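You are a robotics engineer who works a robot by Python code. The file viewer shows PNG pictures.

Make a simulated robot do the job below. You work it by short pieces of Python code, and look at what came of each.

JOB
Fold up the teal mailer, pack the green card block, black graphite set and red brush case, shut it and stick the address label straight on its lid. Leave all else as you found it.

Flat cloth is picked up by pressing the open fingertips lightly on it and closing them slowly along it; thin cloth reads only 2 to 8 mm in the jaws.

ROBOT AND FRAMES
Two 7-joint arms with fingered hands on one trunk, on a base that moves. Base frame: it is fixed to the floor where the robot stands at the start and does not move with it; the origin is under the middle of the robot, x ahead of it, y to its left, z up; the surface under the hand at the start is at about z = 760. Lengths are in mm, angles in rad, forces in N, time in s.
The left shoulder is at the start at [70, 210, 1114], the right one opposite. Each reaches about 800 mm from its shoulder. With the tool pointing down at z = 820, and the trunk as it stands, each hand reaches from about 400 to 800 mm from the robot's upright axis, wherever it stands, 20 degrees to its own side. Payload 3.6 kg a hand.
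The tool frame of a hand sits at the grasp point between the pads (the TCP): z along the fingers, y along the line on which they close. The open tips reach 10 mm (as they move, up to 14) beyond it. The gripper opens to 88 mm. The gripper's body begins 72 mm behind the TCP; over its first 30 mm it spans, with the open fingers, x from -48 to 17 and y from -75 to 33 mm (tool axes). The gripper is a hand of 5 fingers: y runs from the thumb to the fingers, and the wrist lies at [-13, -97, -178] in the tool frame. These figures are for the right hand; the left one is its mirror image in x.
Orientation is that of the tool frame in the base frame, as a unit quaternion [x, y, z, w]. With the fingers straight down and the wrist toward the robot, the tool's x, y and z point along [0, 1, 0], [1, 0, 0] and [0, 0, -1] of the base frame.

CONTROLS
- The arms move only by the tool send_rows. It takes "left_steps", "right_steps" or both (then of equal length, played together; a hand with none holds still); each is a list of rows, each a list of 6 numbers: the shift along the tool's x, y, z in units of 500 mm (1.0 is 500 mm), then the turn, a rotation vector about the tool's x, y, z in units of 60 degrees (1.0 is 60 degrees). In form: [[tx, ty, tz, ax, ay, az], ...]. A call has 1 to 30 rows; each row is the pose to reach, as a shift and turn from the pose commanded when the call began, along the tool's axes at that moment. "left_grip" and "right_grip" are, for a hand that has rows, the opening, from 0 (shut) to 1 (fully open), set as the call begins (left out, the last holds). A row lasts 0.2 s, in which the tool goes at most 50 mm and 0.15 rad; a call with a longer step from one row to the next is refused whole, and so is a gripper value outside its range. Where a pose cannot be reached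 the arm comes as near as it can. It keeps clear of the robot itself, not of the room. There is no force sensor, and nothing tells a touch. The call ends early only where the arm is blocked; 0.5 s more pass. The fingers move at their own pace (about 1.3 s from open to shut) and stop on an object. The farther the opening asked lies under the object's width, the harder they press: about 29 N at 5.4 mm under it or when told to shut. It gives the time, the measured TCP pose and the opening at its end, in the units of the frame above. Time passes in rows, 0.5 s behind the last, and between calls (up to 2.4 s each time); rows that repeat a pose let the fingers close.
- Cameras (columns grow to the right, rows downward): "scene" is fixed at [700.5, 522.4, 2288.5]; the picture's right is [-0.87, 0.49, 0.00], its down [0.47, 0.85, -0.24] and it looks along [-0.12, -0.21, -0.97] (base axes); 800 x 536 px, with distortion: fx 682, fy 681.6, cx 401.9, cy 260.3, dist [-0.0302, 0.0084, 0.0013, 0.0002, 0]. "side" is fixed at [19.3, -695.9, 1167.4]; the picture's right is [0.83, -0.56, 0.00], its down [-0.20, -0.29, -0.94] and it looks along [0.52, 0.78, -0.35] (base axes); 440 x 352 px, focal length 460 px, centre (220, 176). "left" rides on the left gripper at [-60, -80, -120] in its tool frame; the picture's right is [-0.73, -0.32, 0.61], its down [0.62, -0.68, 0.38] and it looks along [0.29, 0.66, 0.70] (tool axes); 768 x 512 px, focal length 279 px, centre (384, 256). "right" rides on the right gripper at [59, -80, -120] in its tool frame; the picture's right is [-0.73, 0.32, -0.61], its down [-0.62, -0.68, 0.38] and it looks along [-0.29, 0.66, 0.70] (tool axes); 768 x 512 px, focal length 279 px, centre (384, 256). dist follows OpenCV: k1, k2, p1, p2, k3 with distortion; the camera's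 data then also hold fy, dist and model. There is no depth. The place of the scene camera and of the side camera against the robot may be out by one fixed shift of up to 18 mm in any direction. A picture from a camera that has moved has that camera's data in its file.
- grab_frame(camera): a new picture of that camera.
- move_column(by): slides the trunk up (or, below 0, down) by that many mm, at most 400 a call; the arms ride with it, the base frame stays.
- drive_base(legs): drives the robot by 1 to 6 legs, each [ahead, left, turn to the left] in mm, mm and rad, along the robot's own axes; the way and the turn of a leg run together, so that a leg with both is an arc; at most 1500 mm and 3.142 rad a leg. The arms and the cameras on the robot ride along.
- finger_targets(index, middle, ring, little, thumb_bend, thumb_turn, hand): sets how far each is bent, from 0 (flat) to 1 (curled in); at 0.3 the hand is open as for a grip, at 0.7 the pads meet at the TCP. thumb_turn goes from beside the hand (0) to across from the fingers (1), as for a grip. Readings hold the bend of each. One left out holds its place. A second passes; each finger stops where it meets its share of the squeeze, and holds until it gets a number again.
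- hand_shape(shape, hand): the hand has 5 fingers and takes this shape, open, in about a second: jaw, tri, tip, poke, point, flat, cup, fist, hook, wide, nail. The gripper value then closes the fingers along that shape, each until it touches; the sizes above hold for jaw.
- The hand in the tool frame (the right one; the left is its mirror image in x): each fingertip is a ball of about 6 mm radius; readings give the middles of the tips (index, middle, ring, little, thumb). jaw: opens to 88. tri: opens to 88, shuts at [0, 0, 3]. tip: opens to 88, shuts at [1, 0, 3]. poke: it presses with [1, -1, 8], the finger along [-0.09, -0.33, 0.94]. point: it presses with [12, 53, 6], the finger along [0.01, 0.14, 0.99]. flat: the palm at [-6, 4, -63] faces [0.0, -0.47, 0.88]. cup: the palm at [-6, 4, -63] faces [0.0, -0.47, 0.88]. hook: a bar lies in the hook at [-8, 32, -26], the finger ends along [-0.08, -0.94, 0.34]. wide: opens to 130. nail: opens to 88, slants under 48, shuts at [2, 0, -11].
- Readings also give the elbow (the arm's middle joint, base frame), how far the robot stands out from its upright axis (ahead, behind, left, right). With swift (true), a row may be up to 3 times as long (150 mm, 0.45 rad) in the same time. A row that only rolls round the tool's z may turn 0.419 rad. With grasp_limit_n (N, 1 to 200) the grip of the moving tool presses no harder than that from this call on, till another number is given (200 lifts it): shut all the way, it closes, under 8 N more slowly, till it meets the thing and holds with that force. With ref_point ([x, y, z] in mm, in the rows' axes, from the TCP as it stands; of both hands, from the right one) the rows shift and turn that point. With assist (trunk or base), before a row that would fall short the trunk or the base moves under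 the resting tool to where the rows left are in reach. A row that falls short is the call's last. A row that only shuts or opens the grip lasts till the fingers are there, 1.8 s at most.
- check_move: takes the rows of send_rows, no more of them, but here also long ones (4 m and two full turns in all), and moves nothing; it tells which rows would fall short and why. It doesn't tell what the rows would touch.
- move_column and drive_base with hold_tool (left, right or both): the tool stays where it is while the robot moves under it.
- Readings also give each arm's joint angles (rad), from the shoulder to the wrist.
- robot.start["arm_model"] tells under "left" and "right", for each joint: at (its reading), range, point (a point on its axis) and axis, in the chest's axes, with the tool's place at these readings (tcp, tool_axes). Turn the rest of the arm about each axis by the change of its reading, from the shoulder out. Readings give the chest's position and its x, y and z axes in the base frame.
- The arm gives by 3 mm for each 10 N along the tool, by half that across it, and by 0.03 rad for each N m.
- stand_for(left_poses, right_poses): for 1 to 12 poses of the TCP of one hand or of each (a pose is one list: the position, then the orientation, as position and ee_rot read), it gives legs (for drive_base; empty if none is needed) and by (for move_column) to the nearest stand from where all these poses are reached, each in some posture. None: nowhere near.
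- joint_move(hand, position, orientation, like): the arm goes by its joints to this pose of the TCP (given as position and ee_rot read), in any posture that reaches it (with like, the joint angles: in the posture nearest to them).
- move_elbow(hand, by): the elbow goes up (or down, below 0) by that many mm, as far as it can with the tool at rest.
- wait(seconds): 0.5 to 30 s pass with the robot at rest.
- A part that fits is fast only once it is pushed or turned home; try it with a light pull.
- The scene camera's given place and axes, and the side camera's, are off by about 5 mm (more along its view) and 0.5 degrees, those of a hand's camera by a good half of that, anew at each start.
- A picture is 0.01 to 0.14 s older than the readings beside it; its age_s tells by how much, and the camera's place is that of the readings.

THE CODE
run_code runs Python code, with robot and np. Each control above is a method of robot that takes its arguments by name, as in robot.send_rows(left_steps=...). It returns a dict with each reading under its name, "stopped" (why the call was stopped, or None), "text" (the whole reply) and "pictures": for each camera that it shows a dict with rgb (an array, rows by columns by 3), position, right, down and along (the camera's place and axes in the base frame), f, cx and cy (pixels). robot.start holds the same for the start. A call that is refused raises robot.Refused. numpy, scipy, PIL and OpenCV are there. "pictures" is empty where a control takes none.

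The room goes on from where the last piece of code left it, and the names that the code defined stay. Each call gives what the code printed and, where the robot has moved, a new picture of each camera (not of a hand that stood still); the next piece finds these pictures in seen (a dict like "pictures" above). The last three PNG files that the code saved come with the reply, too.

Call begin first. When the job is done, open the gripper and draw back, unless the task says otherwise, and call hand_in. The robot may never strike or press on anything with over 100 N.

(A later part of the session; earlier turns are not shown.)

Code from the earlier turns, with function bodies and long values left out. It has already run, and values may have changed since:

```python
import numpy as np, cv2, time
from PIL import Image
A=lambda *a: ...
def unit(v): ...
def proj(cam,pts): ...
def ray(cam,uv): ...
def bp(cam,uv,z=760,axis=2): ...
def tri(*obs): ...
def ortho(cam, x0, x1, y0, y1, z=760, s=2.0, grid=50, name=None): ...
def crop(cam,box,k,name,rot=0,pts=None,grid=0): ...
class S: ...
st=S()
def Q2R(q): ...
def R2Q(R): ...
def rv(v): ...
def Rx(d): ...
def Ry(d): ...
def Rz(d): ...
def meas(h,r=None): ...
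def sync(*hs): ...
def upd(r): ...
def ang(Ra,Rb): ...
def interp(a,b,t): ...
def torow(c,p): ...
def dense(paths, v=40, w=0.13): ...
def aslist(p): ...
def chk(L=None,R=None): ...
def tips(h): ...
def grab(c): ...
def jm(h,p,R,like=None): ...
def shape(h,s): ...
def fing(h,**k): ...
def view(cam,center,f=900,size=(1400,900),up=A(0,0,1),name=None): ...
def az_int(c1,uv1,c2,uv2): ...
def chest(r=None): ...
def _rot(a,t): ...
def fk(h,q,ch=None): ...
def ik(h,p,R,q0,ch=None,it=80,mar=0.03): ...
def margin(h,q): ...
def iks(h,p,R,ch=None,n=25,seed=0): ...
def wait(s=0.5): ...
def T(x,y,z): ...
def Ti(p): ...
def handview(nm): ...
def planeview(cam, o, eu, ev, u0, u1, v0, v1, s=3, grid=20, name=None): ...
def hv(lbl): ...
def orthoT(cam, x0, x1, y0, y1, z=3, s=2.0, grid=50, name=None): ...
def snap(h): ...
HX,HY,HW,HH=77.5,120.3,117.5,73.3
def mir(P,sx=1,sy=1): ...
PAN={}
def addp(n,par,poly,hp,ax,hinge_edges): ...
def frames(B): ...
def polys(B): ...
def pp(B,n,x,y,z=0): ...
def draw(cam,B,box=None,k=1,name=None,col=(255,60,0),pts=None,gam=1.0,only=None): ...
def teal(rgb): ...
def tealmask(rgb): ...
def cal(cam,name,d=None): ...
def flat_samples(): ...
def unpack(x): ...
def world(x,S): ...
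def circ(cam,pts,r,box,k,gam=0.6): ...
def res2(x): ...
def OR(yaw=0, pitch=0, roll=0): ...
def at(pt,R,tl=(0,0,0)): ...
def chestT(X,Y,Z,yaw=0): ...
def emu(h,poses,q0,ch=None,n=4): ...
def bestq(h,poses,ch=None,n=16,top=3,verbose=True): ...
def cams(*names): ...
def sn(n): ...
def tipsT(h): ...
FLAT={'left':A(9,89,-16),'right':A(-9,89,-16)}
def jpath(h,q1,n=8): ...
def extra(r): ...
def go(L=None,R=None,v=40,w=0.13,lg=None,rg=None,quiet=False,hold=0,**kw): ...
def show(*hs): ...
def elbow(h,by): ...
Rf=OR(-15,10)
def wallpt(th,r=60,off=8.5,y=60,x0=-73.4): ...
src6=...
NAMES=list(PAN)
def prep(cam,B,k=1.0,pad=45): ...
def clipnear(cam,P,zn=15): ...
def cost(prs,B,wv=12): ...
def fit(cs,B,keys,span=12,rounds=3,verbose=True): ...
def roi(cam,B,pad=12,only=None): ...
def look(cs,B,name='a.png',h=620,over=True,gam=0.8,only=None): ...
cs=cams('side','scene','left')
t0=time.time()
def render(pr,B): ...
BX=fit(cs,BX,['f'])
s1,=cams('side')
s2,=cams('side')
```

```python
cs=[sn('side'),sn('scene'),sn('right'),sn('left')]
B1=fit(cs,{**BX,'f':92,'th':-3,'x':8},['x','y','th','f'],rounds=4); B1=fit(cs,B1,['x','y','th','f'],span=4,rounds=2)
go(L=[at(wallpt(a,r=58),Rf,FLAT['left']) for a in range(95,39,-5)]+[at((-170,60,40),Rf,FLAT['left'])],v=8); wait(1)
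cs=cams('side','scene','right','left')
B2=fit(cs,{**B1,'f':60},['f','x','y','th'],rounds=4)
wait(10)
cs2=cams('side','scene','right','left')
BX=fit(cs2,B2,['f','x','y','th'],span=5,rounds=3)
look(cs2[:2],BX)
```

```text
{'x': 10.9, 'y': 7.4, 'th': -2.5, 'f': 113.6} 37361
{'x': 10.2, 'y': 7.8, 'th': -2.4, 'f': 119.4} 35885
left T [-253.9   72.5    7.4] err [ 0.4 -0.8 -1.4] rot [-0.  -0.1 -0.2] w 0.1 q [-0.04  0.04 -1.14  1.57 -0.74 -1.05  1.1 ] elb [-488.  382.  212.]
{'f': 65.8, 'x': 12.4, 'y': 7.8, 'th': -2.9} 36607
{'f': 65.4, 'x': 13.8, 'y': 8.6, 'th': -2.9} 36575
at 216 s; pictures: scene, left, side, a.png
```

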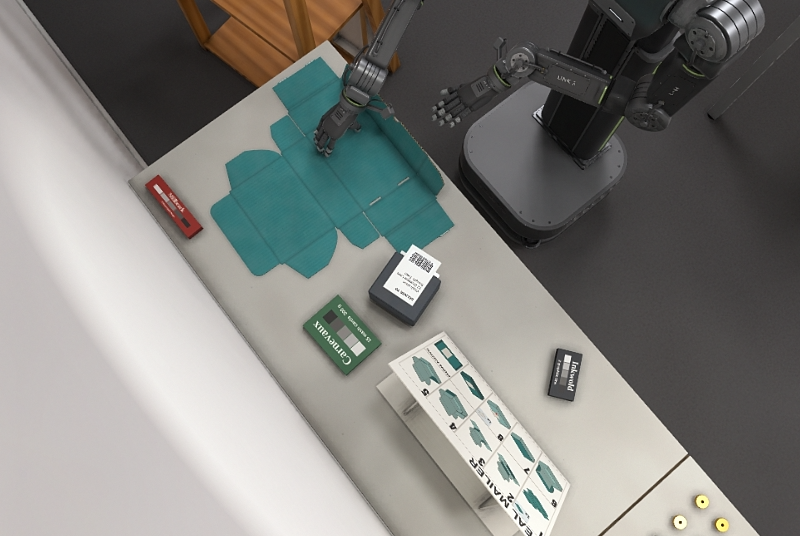

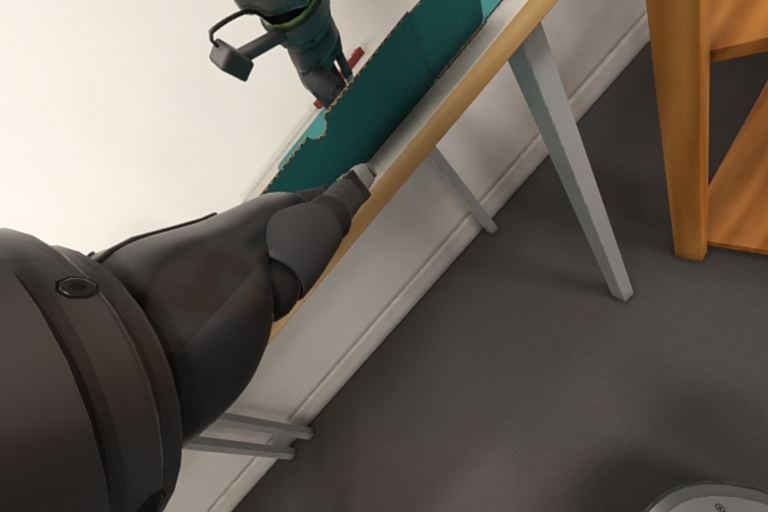

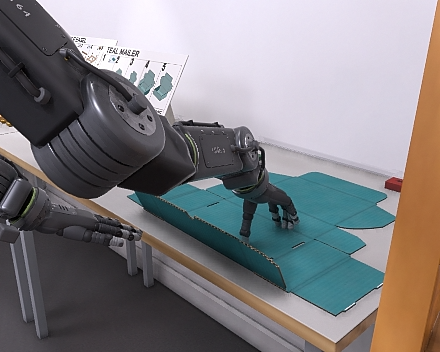

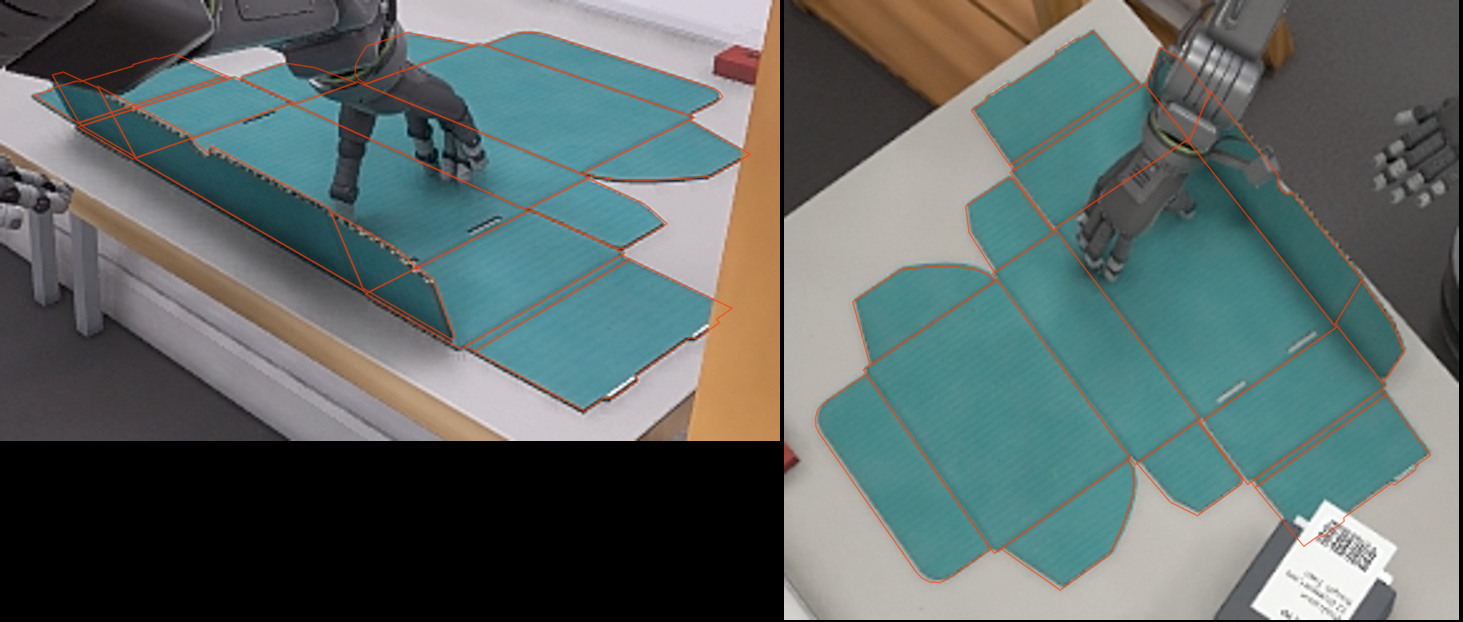

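```python
_prep0=prep
def prep(cam,B,k=1.0,pad=45):
    pr=_prep0(cam,B,k,pad); lg=cv2.GaussianBlur(pr['lg'],(0,0),1.0)
    g=np.hypot(cv2.Sobel(lg,cv2.CV_64F,1,0)/8,cv2.Sobel(lg,cv2.CV_64F,0,1)/8)
    pr['E']=cv2.GaussianBlur(np.clip(g/0.03,0,1),(0,0),1.0)-0.35
    pr['w']=1.0 if cam.get('name') in ('side','scene') else 0.5
    return pr
def cost(prs,B,wv=3):
    c=0
    for pr in prs:
        ID=render(pr,B); m=ID>0
        cc=pr['isT'][~m].sum()+pr['light'][m].sum()+0.1*(1-pr['isT']-pr['light'])[m].sum()
        if pr['w']==1.0:
            s=m&pr['tm']; i=ID[s]; l=pr['lg'][s]; n=np.bincount(i,minlength=20); mu=np.bincount(i,l,20)/(n+1e-9)
            cc+=np.minimum(wv*(l-mu[i])**2,0.4).sum()
        e=np.zeros_like(m); e[:-1]|=(ID[:-1]!=ID[1:])&m[:-1]&m[1:]; e[:,:-1]|=(ID[:,:-1]!=ID[:,1:])&m[:,:-1]&m[:,1:]
        cc-=1.0*pr['E'][e].sum()
        c+=cc*pr['w']
    return c
BX=fit(cs2[:2],BX,['x','y','th','f'],span=6); fit(cs2,BX,['x','y','th','f'],span=6)
def bxy(x,y,z=0,B=None):
    B=B or BX; p=A(B['x'],B['y'],0)+Rz(B['th'])@A(x,y,0); return (p[0],p[1],z)
def wallF(th,r=58,off=8.0,y=22):
    t=np.radians(th); return bxy(-HX-r*np.cos(t)-off*np.sin(t),y,2+r*np.sin(t)-off*np.cos(t))
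go(R=[at((25,-45,40),OR(0,0)),at(bxy(75,5,40),OR(0,0))],rg=1.0)
go(R=at(bxy(75,5,4),OR(0,0)),v=8)
Rf=OR(-12,10)
go(L=[at(wallF(50),Rf,FLAT['left'])],v=15)
go(L=[at(wallF(a),Rf,FLAT['left']) for a in range(55,121,5)],v=8); wait(); show(); print(tipsT('left')[1],wallF(120))
cs=cams('side','scene'); B1=fit(cs,{**BX,'f':115},['f','x','y','th']); look(cs,B1)
```

```text
{'x': 11.2, 'y': 8.0, 'th': -2.9, 'f': 67.7} 6104
{'x': 11.2, 'y': 7.9, 'th': -2.8, 'f': 67.5} 9131
right T [85. 10. 39.] err [-1.4  0.8 -1. ] rot [0.  0.2 0.1] w 85.3 q [ 0.7   0.27 -0.77  0.89  0.34 -0.77  0.53] elb [-278.  -88.  303.]
right T [88.3  9.1 11.6] err [ 1.9 -0.2  7.6] rot [-0.  -1.1 -0. ] w 84.3 q [ 0.73  0.19 -0.78  0.67  0.33 -0.61  0.5 ] elb [-270.  -66.  308.]
left T [-193.6   45.     8.4] err [-0.3  0.  -1.7] rot [ 0.2 -0.3 -0.2] w 0.1 q [ 0.19 -0.06 -1.22  1.36 -0.6  -1.1   1.22] elb [-421.  353.  223.]
left T [-127.6   42.    26.5] err [0.3 0.4 1.5] rot [ 0.  -0.4 -0.5] w 0.1 q [ 0.58 -0.04 -1.51  1.25 -0.25 -1.14  1.44] elb [-319.  353.  268.]
left T [-127.8   41.8   26.6] err [0.1 0.2 1.6] rot [ 0.  -0.4 -0.5] w 0.1 q [ 0.58 -0.04 -1.52  1.25 -0.25 -1.13  1.44] elb [-319.  353.  268.]
right T [89.2  9.3 11.4] err [2.9 0.  7.4] rot [ 0.1 -1.1  0.3] w 80.7 q [ 0.73  0.19 -0.78  0.67  0.33 -0.61  0.5 ] elb [-273.  -62.  306.]
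[-43.08  31.66  59.86] (np.float64(-43.01458001315429), np.float64(32.80903947606342), np.float64(56.229473419497445))
{'f': 120.8, 'x': 14.2, 'y': 8.4, 'th': -2.7} 8612
at 226 s; pictures: scene, right, left, side, a.png
```

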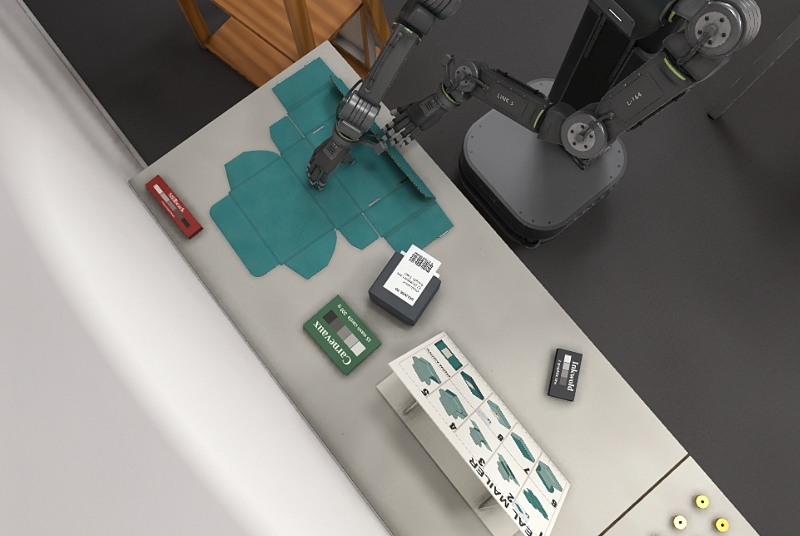

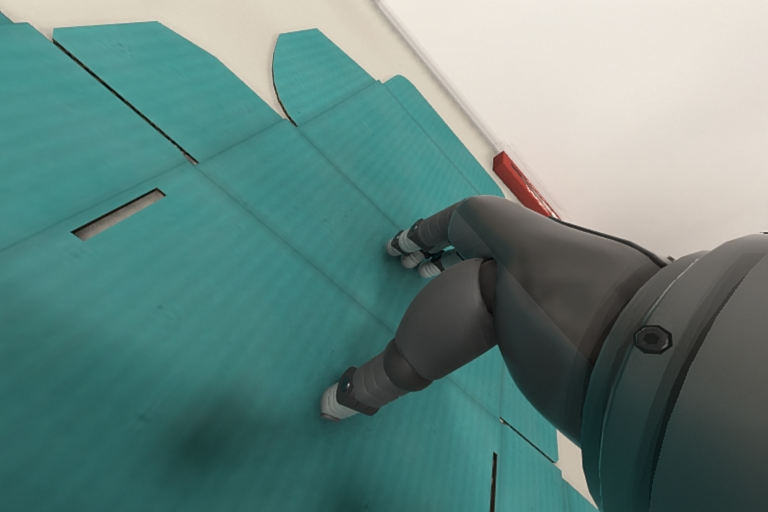

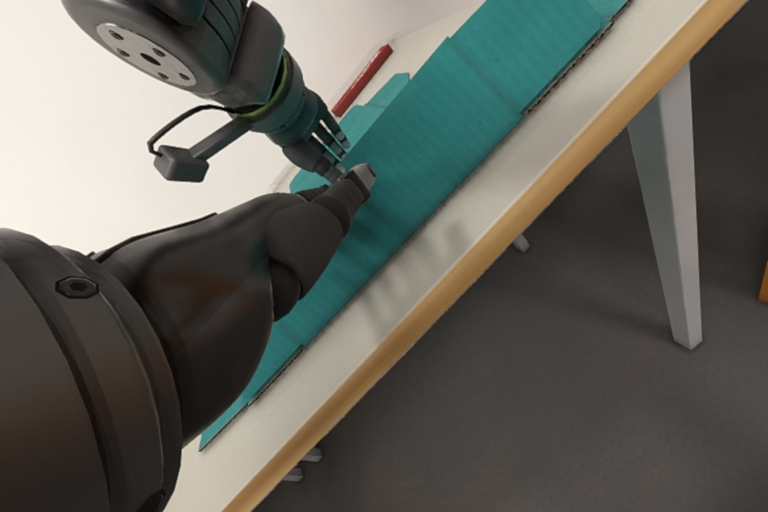

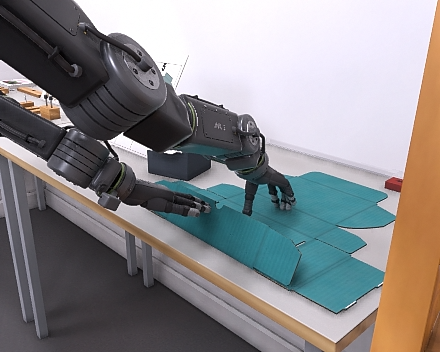

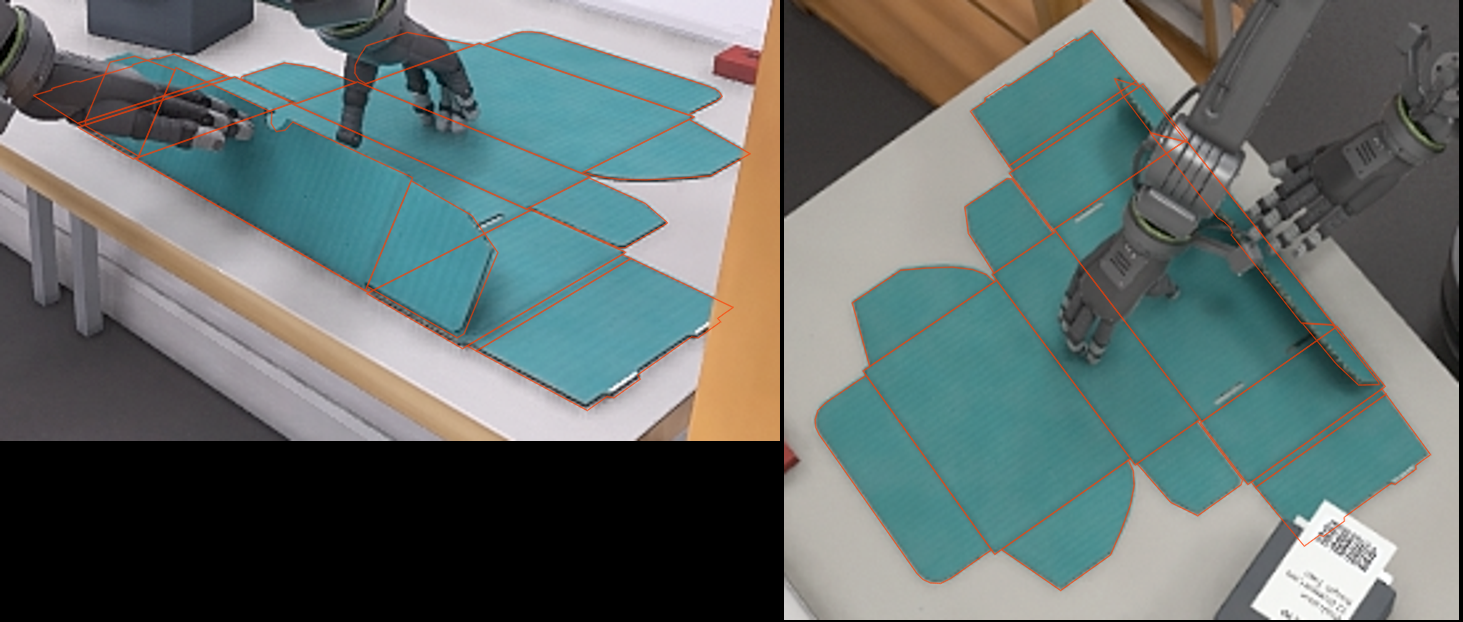

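```python
go(L=[at(wallF(a),Rf,FLAT['left']) for a in range(115,69,-5)]+[at((-160,60,70),Rf,FLAT['left'])],v=10); wait(1)
cs=cams('side','scene'); BX=fit(cs,{**B1,'f':90},['f','x','y','th']); look(cs,BX)
for uv in [(0,0)]: pass
```

```text
left T [-245.7   69.5   40.5] err [-0.8  0.6  1.7] rot [ 0.  -0.2 -0.4] w 0.1 q [ 0.29  0.1  -1.49  1.65 -0.5  -1.36  1.37] elb [-399.  401.  226.]
{'f': 81.1, 'x': 14.2, 'y': 8.4, 'th': -2.7} 8273
at 232 s; pictures: scene, left, side, a.png
```

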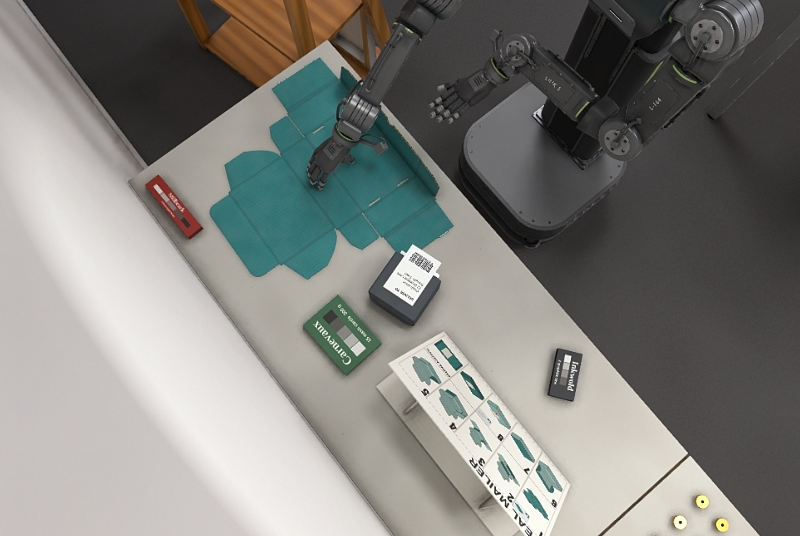

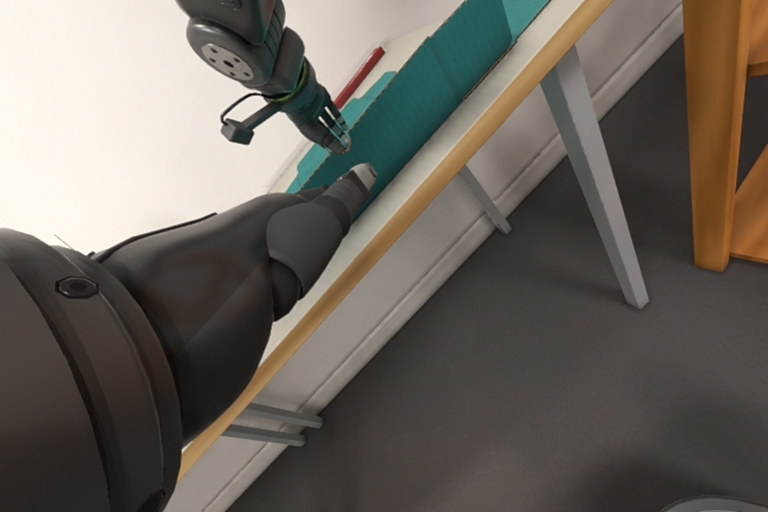

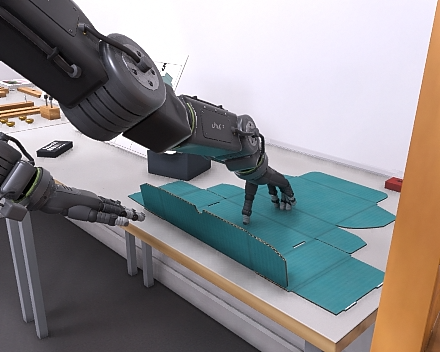

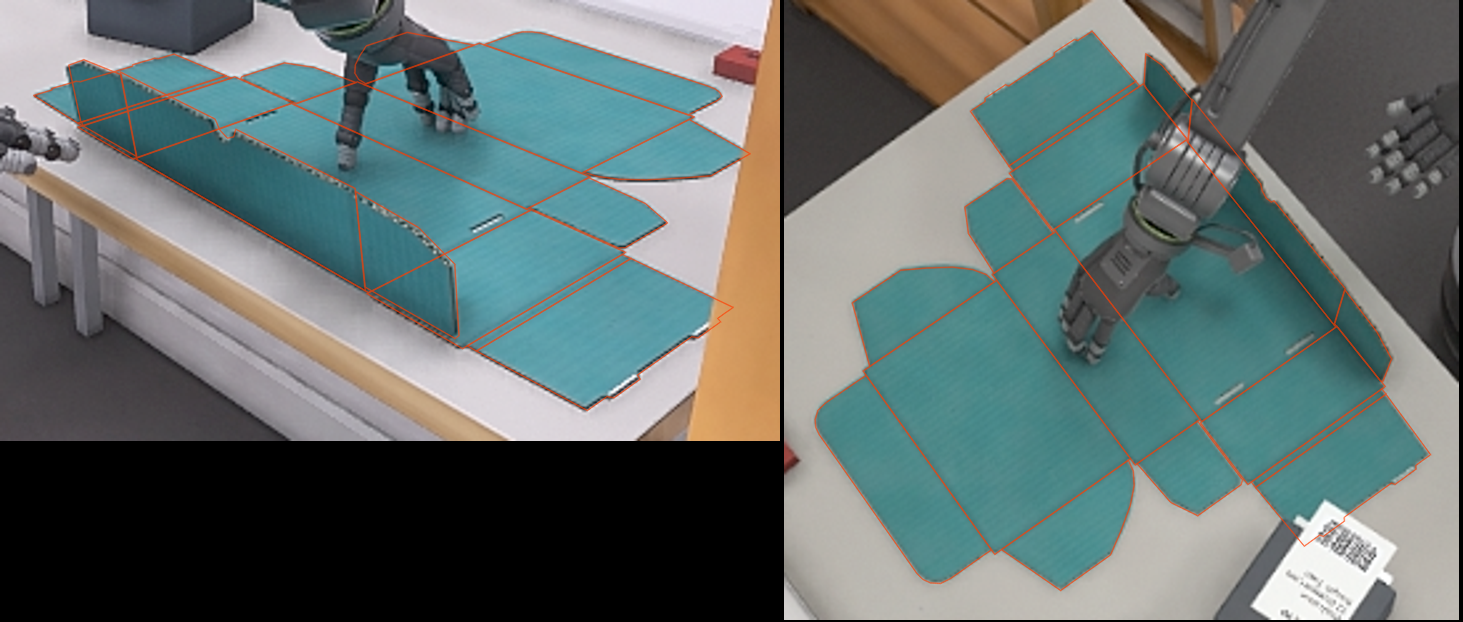

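```python
go(L=[at(wallF(70),Rf,FLAT['left'])],v=15,quiet=True)
go(L=[at(wallF(a),Rf,FLAT['left']) for a in list(range(75,131,5))+[133]],v=8); wait(1)
cs1=cams('side','scene'); B1=fit(cs1,{**BX,'f':130},['f','x','y','th'])
go(L=[at(wallF(a),Rf,FLAT['left']) for a in range(130,74,-5)]+[at((-160,60,70),Rf,FLAT['left'])],v=10); wait(1)
cs=cams('side','scene'); BX=fit(cs,{**B1,'f':90},['f','x','y','th']); look([cs1[0],cs[0]],BX)
```

```text
left T [-113.1   41.2   19.5] err [ 0.3 -0.1  0.8] rot [ 0.  -0.4 -0.5] w 0.1 q [ 0.6  -0.07 -1.52  1.17 -0.24 -1.08  1.45] elb [-318.  343.  269.]
{'f': 138.9, 'x': 14.2, 'y': 8.4, 'th': -2.7} 8418
left T [-244.8   69.    37.7] err [ 0.1  0.2 -1.1] rot [-0.1  0.1  0.1] w 0.1 q [ 0.29  0.1  -1.49  1.64 -0.5  -1.36  1.37] elb [-396.  400.  225.]
{'f': 97.9, 'x': 14.2, 'y': 8.4, 'th': -2.7} 8269
at 247 s; pictures: scene, side, a.png
```

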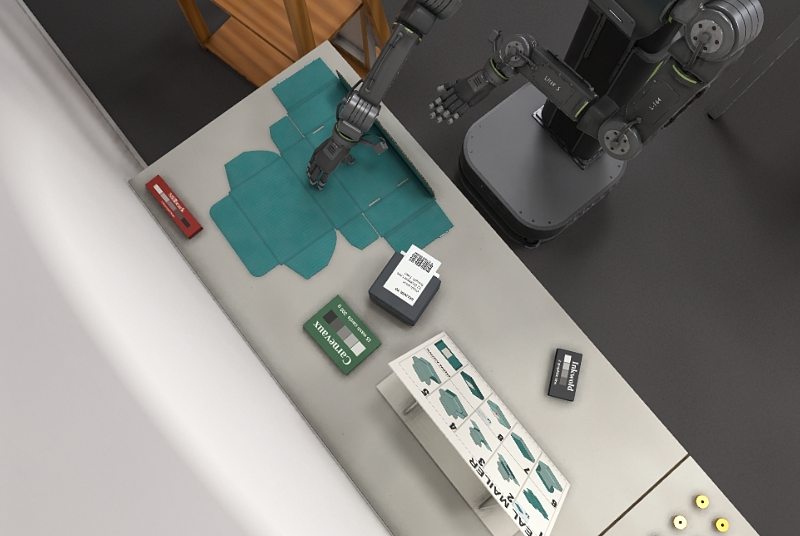

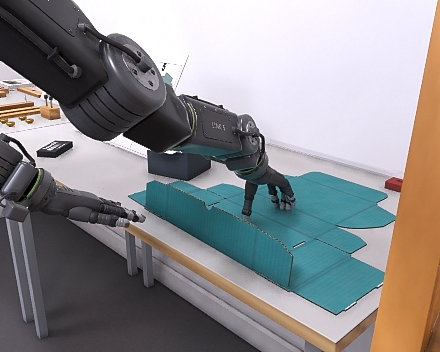

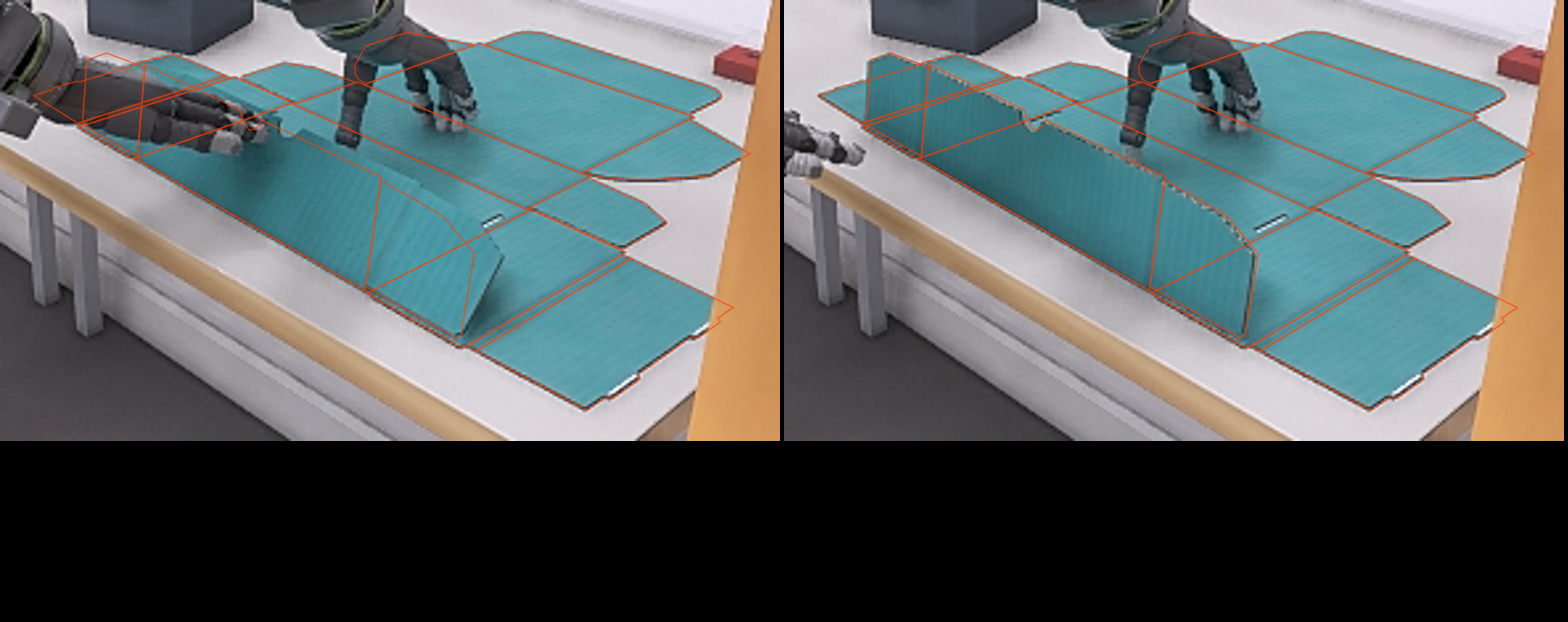

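```python
go(L=at((-150,330,200),OR(-15,10)))
shape('left','jaw')
p0,R0=st.cmd['right']; t0=Ti(p0)
go(R=at((t0[0]+2,t0[1],9),OR(0,0)),v=4); wait(); show('right')
go(R=at((t0[0]-30,t0[1],9),OR(1,0)),v=6); wait(); show('right')
cs=cams('side','scene'); B1=fit(cs,{**BX,'x':BX['x']-25},['x','y','th','f'],span=20); look(cs,B1)
```

```text
left T [-151.4  332.   197.5] err [-1.4  2.  -2.5] rot [ 0.2 -0.2  0.2] w 0.1 q [ 0.13  0.84 -0.67  2.39  0.17 -1.22  0.8 ] elb [-433.  614.  305.]
right T [91.7 10.5 11.8] err [3.3 1.3 2.8] rot [-0.2 -0.9 -0. ] w 87.2 q [ 0.74  0.19 -0.78  0.68  0.33 -0.62  0.5 ] elb [-274.  -66.  306.]
right T [90.4 11.3 11. ] err [2.  2.1 2. ] rot [-0.1 -0.6 -0. ] w 85.8 q [ 0.74  0.19 -0.78  0.67  0.33 -0.62  0.49] elb [-269.  -62.  308.]
right T [59.3 10.6 10.8] err [2.9 1.3 1.8] rot [ 0.1 -1.   0. ] w 87.6 q [ 0.61  0.29 -0.76  0.95  0.27 -0.71  0.57] elb [-303.  -93.  285.]
right T [59.2 10.5 10.8] err [2.8 1.2 1.8] rot [ 0.1 -1.   0. ] w 86.5 q [ 0.61  0.29 -0.76  0.95  0.27 -0.71  0.57] elb [-303.  -93.  285.]
{'x': 10.3, 'y': 8.6, 'th': -2.7, 'f': 125.6} 7925
at 257 s; pictures: scene, right, left, side, a.png
```

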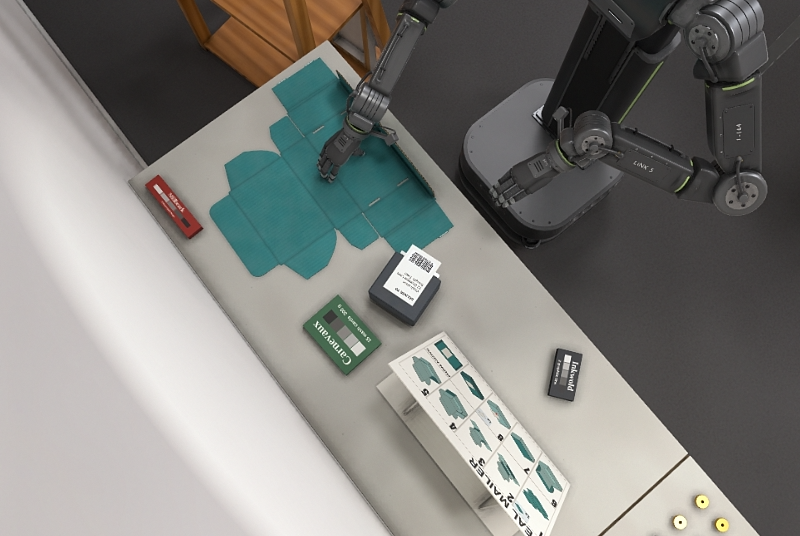

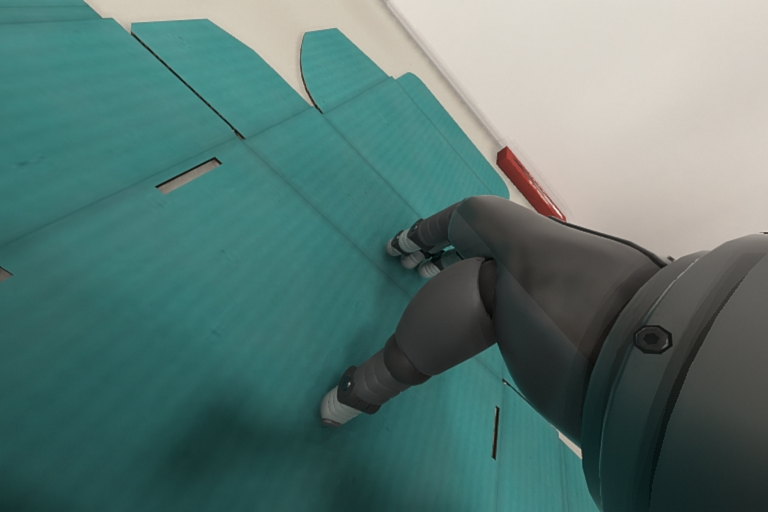

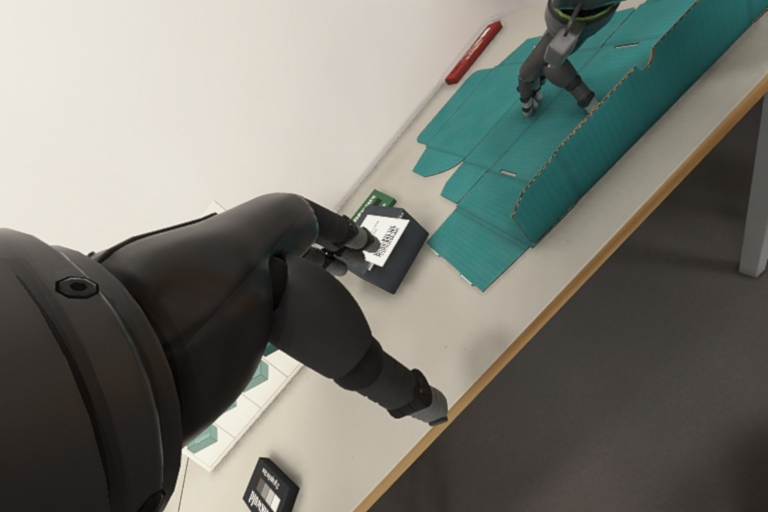

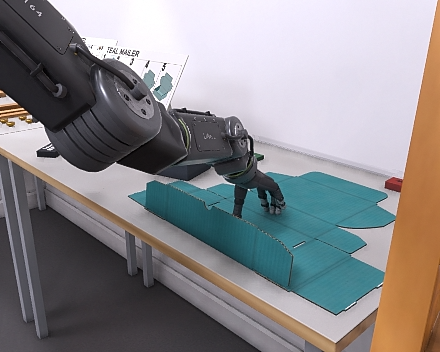

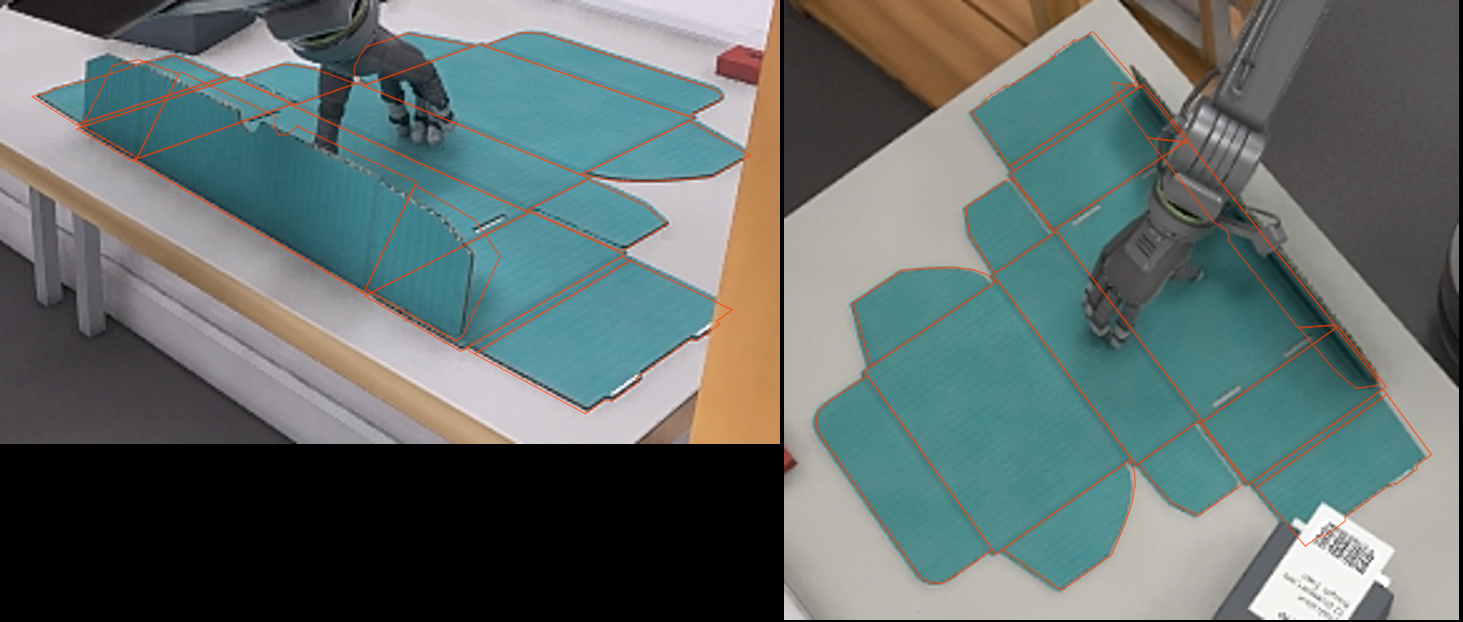

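```python
go(R=at((60,10,110),OR(0,0)))
THB=A(0,-50.5,1.3); HOOK=A(-8,30,-11)
def lidpt(b,el=None,r=52,x0=-90,y=5,off=8):
    el=min(b,38)*0.75 if el is None else el
    a1=np.radians(b); a2=np.radians(b-el); a3=np.radians(b-el*1.25)
    X=77.5+73.3*np.cos(a1)+151.2*np.cos(a2)+r*np.cos(a3)+off*np.sin(a3); Z=2+73.3*np.sin(a1)+151.2*np.sin(a2)+r*np.sin(a3)-off*np.cos(a3)
    return (x0+X,y,Z)
rp=[at((305,5,15),OR(0,10),HOOK),at((265,5,15),OR(0,10),HOOK)]+[at(lidpt(b),OR(0,10+b/5),HOOK) for b in (30,60,90)]
lp=[at((-140,165,60),OR(-20,5),THB),at((-140,165,2),OR(-20,10),THB),at((-140,165,8),OR(-20,-3),THB)]
for c in [(-450,150,450),(-420,150,450),(-420,150,520),(-400,130,480),(-450,150,380)]:
    print(c); bestq('right',rp,chestT(*c),top=2,n=12); bestq('left',lp,chestT(*c),top=2,n=12)
```

```text
right T [ 59.2   8.4 111.3] err [-0.8 -1.6  1.3] rot [ 0.1 -0.1  0.1] w 87.3 q [ 0.63  0.41 -0.73  1.33  0.35 -1.05  0.6 ] elb [-302. -129.  300.]
(-450, 150, 450)
right no IK
left score 0.11 e 0.0 a 0.0 [-0.41 -0.29 -0.43  2.18 -0.31 -1.15 -0.18] elbow [-489.  260.  167.] [-453.  286.  172.]
left score 0.05 e 0.0 a 0.0 [-0.43 -0.33 -0.41  2.18 -0.31 -1.13 -0.24] elbow [-492.  247.  173.] [-457.  273.  179.]
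(-420, 150, 450)
right score 0.18 e 0.1 a 0.0 [ 0.73 -0.12  0.02  0.64 -0.22 -0.56  0.16] elbow [-322.  -26.  150.] [-128.    0.  243.]
right score 0.02 e 0.0 a 0.0 [ 1.3   0.07 -2.54  0.64  0.82 -0.29  1.76] elbow [-103. -231.  345.] [-59. -67. 512.]
left score 0.15 e 0.0 a 0.0 [-0.5  -0.24 -0.49  2.24 -0.34 -1.12 -0.14] elbow [-485.  271.  172.] [-451.  298.  180.]
left score 0.09 e 0.0 a 0.0 [-0.53 -0.3  -0.46  2.24 -0.34 -1.1  -0.21] elbow [-489.  255.  179.] [-455.  283.  187.]
(-420, 150, 520)
right no IK
left score 0.23 e 0.0 a 0.0 [ 0.08  0.43 -1.11  2.03 -0.29 -1.18  0.91] elbow [-334.  448.  230.] [-303.  464.  233.]
left score 0.15 e 0.0 a 0.0 [-0.52 -0.23 -0.4   2.03 -0.29 -0.88 -0.14] elbow [-476.  272.  240.] [-446.  295.  249.]
(-400, 130, 480)
right score 0.19 e 0.0 a 0.0 [ 0.68 -0.14 -0.02  0.62 -0.3  -0.5   0.27] elbow [-341.  -38.  178.] [-120.  -19.  262.]
right score 0.04 e 0.1 a 0.0 [ 0.78  0.09 -0.85  0.62  0.06 -0.53  0.8 ] elbow [-237. -233.  229.] [-102.  -86.  276.]
left score 0.21 e 0.0 a 0.0 [-0.58 -0.17 -0.44  2.23 -0.28 -1.   -0.14] elbow [-482.  271.  204.] [-451.  295.  215.]
left score 0.16 e 0.0 a 0.0 [-0.61 -0.22 -0.41  2.23 -0.27 -0.99 -0.2 ] elbow [-485.  256.  210.] [-455.  283.  221.]
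(-450, 150, 380)
right score 0.05 e 0.0 a 0.0 [ 1.34  0.19 -2.08  0.7  -2.19  0.45 -1.93] elbow [-160. -270.  296.] [-88. -95. 425.]
right score 0.03 e 0.0 a 0.0 [ 1.45  0.09 -2.53  0.7  -1.96  0.31 -1.72] elbow [-156. -227.  321.] [-79. -72. 507.]
left score 0.02 e 0.0 a 0.0 [-0.36 -0.37 -0.5   2.34 -0.39 -1.38 -0.23] elbow [-485.  234.  104.] [-446.  268.  108.]
left score 0.02 e 0.0 a 0.0 [-0.36 -0.37 -0.5   2.34 -0.39 -1.38 -0.23] elbow [-485.  234.  104.] [-446.  268.  108.]
at 260 s; pictures: scene, right, side
```

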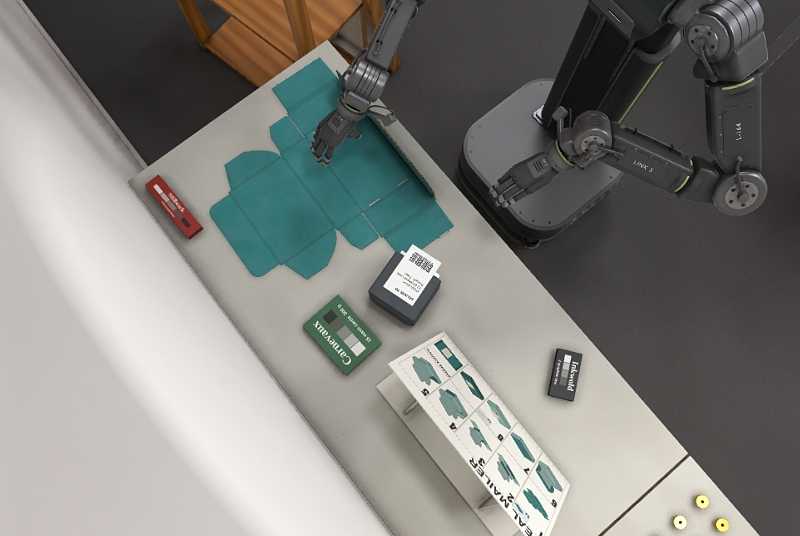

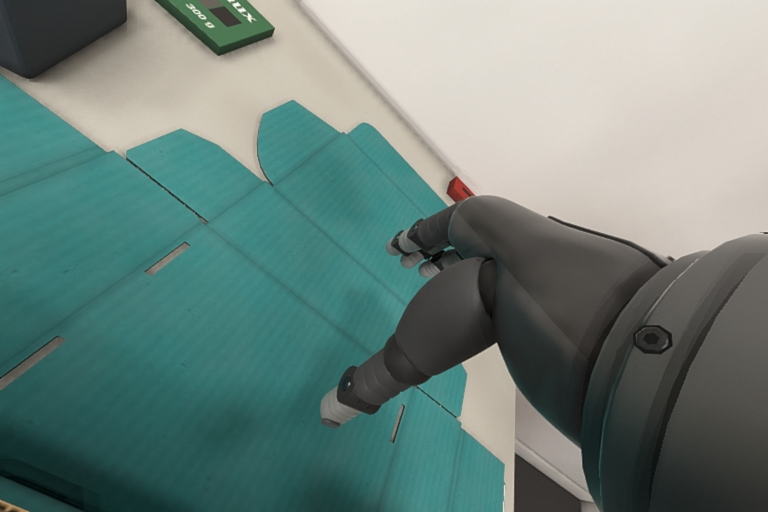

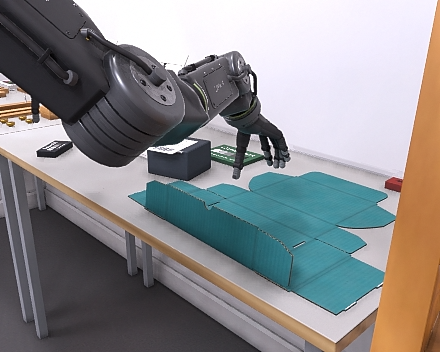

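```python
BX.update(x=13,f=98)
RL=OR(-25,3); RR=OR(0,3)
go(L=[at((-60,200,160),RL,THB),at((-20,105,110),RL,THB)],R=[at((-20,-85,130),RR,THB),at((-20,-85,110),RR,THB)],lg=1.0)
go(L=at((-25,105,30),RL,THB),R=at((-25,-85,30),RR,THB),v=20)
go(L=at((-100,103,30),RL,THB),R=at((-100,-87,30),RR,THB),v=8); wait()
cs=cams('side','scene'); B1=fit(cs,{**BX,'x':-33,'th':0},['x','y','th'],span=12); B1=fit(cs,B1,['x','y','th','f'],span=4); look(cs,B1)
```

```text
left T [ 27.   82.3 115.6] err [ 1.3 -1.4  1.7] rot [-0.1 -0.1  0.1] w 81.8 q [ 0.78 -0.05 -1.02  1.07  0.26 -0.95  0.56] elb [-267.  356.  313.]
right T [ 29.7 -84.9 115.3] err [-0.6  0.1  1.4] rot [0.3 0.2 0. ] w 87.3 q [ 0.49  0.66 -0.63  1.49  0.46 -0.95  0.53] elb [-354. -201.  306.]
left T [22.8 83.  34.1] err [ 2.2 -0.7  0.2] rot [-0.1 -0.1  0.1] w 81.8 q [ 0.87 -0.11 -1.4   0.71  0.4  -0.62  0.79] elb [-257.  333.  328.]
right T [ 23.4 -85.8  32.3] err [-2.  -0.8 -1.6] rot [0.3 0.2 0. ] w 87.3 q [ 0.45  0.56 -0.66  1.25  0.39 -0.73  0.5 ] elb [-356. -172.  288.]
left T [-54.4  82.1  34.5] err [-0.1  0.4  0.6] rot [-0.  -0.3  0.1] w 87.6 q [ 0.76  0.07 -1.46  1.19  0.18 -0.86  1.04] elb [-275.  384.  300.]
right T [-49.3 -87.7  33.7] err [ 0.4 -0.7 -0.2] rot [ 0.2  0.1 -0. ] w 87.1 q [ 0.21  0.7  -0.61  1.58  0.29 -0.78  0.67] elb [-418. -210.  282.]
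{'x': -31.3, 'y': 7.5, 'th': 0.5} 5596
{'x': -31.2, 'y': 7.2, 'th': 0.5, 'f': 94.6} 5127
at 271 s; pictures: scene, right, left, side, a.png
```

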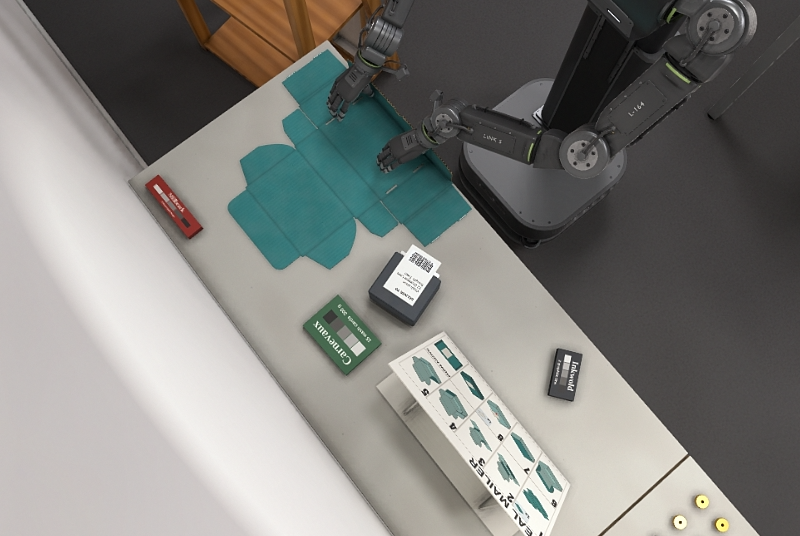

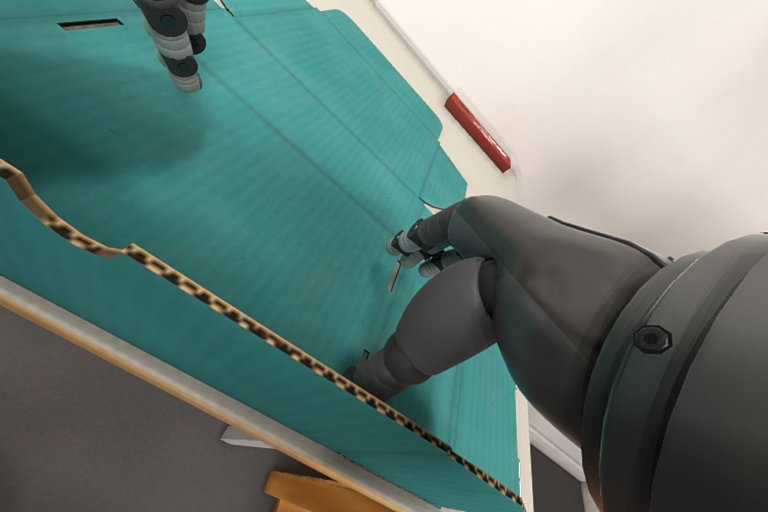

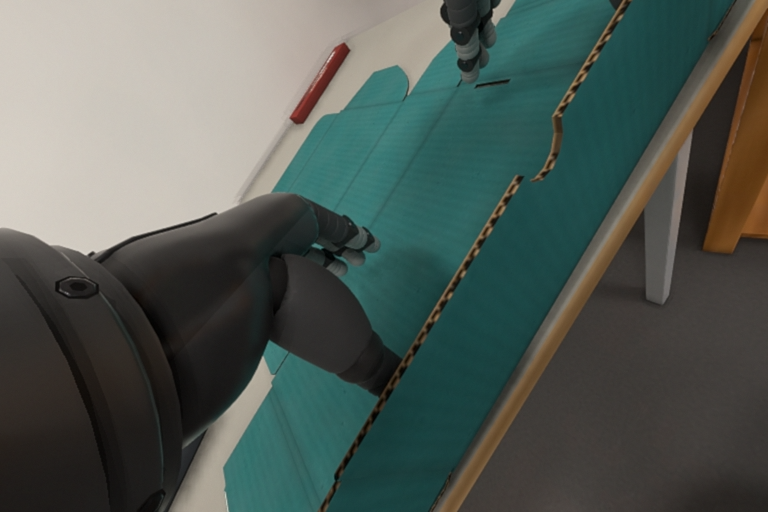

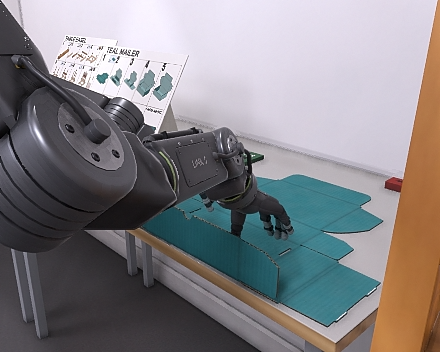

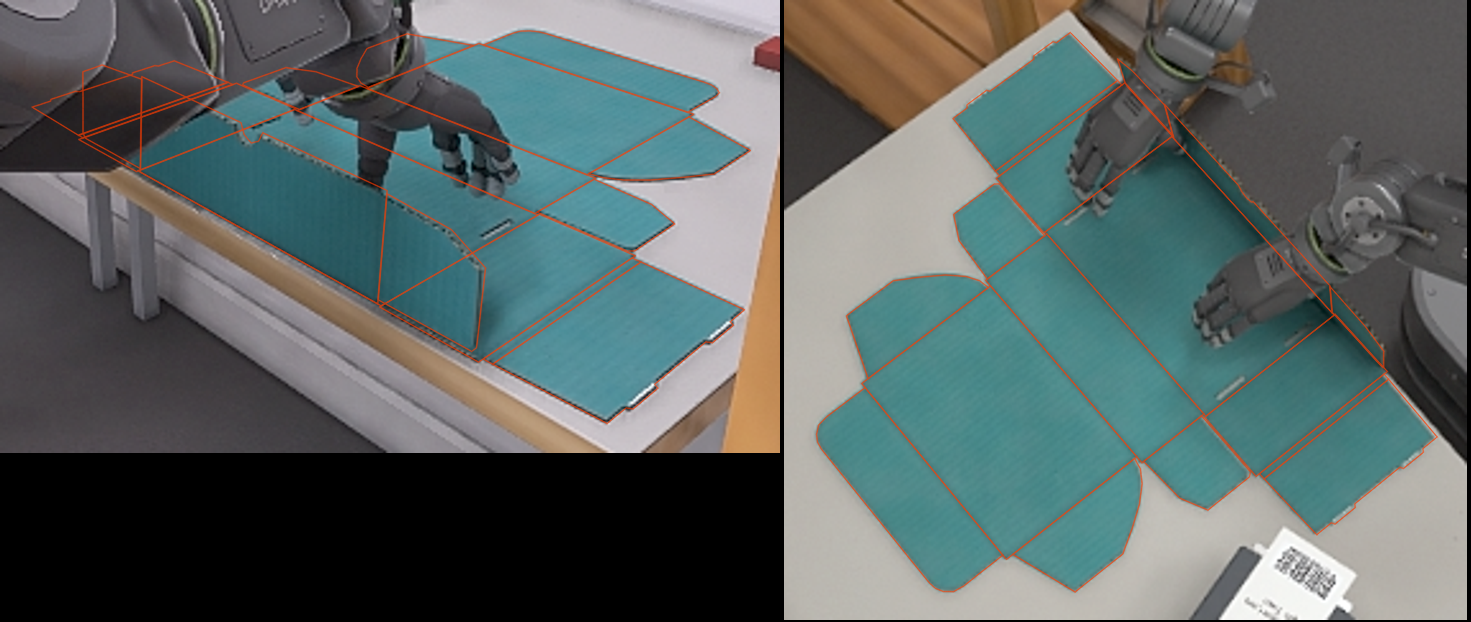

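```python
BX=B1
go(L=at((-160,103,30),RL,THB),R=at((-159,-87,30),RR,THB),v=8); wait()
go(L=[at((-140,103,32),RL,THB),at((-135,103,120),RL,THB)],R=[at((-140,-87,32),RR,THB),at((-135,-87,120),RR,THB)],v=20)
go(L=at((-120,260,140),OR(-20,10),THB),R=at((-60,-20,140),OR(0,15),THB))
def drive_to(X,Y,yaw=0,Z=None):
    x,y,h=st.last['robot x, y, heading']; tgt=T(X,Y,0); d=Rz(-np.degrees(h))@A(tgt[0]-x,tgt[1]-y,0); dt=np.radians(9.7+yaw)-h
    legs=[[float(d[0]),float(d[1]),0]]
    if abs(dt)>0.02: legs.append([0,0,float(dt)])
    r=upd(robot.drive_base(legs=legs)); print(extra(r))
    if Z is not None and abs(Z-Ti(r['chest position'])[2])>5: r=upd(robot.move_column(by=float(Z-Ti(r['chest position'])[2])))
    wait(); sync(); print('chest',Ti(st.last['chest position']),np.degrees(st.last['robot x, y, heading'][2])-9.7); show()
cs=cams('side','scene'); BX=fit(cs,{**BX,'x':-90},['x','y','th','f'],span=6)
drive_to(-405,150,Z=480)
cs=cams('side','scene'); look(cs,BX)
```

```text
left T [-114.8   80.6   33.3] err [-0.4 -1.1 -0.6] rot [ 0.1 -0.1 -0.1] w 87.6 q [ 0.68  0.14 -1.5   1.41  0.06 -1.01  1.15] elb [-294.  408.  282.]
right T [-108.   -89.2   34.5] err [ 0.7 -2.2  0.6] rot [0.2 0.2 0.1] w 87.1 q [ 0.01  0.78 -0.55  1.78  0.19 -0.8   0.77] elb [-464. -224.  292.]
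left T [-89.9  84.  124.7] err [-0.6  2.2  0.8] rot [ 0.  -0.1  0.2] w 87.6 q [ 0.82  0.18 -1.42  1.62  0.24 -1.2   1.05] elb [-260.  422.  314.]
right T [-84.8 -86.6 124.9] err [-0.2  0.4  1. ] rot [0.2 0.1 0. ] w 87.1 q [ 0.13  0.89 -0.52  1.97  0.36 -1.02  0.76] elb [-442. -252.  320.]
left T [-75.6 244.5 149.3] err [-2.1  1.5 -0.7] rot [0.  0.1 0.2] w 87.6 q [ 0.77  0.69 -1.35  1.99  0.18 -1.07  1.11] elb [-305.  567.  342.]
right T [-13.2 -21.9 155.8] err [-1.6 -1.9  1.5] rot [-0.1  0.1  0.2] w 87.1 q [ 0.28  0.64 -0.58  1.89  0.1  -1.02  0.77] elb [-398. -199.  280.]
{'x': -89.6, 'y': 7.8, 'th': 1.2, 'f': 92.2} 4673
[]
chest [-399.82  146.56  481.5 ] -0.30349215985449796
left T [ 82.4 203.9 108.4] err [0. 0. 0.] rot [0. 0. 0.] w 87.6 q [ 0.76  0.69 -1.35  1.98  0.17 -1.06  1.11] elb [-147.  530.  300.]
right T [143.4 -63.4 116.1] err [0. 0. 0.] rot [0. 0. 0.] w 87.1 q [ 0.28  0.64 -0.58  1.88  0.1  -1.01  0.77] elb [-242. -239.  242.]
at 281 s; pictures: scene, right, left, side, a.png
```

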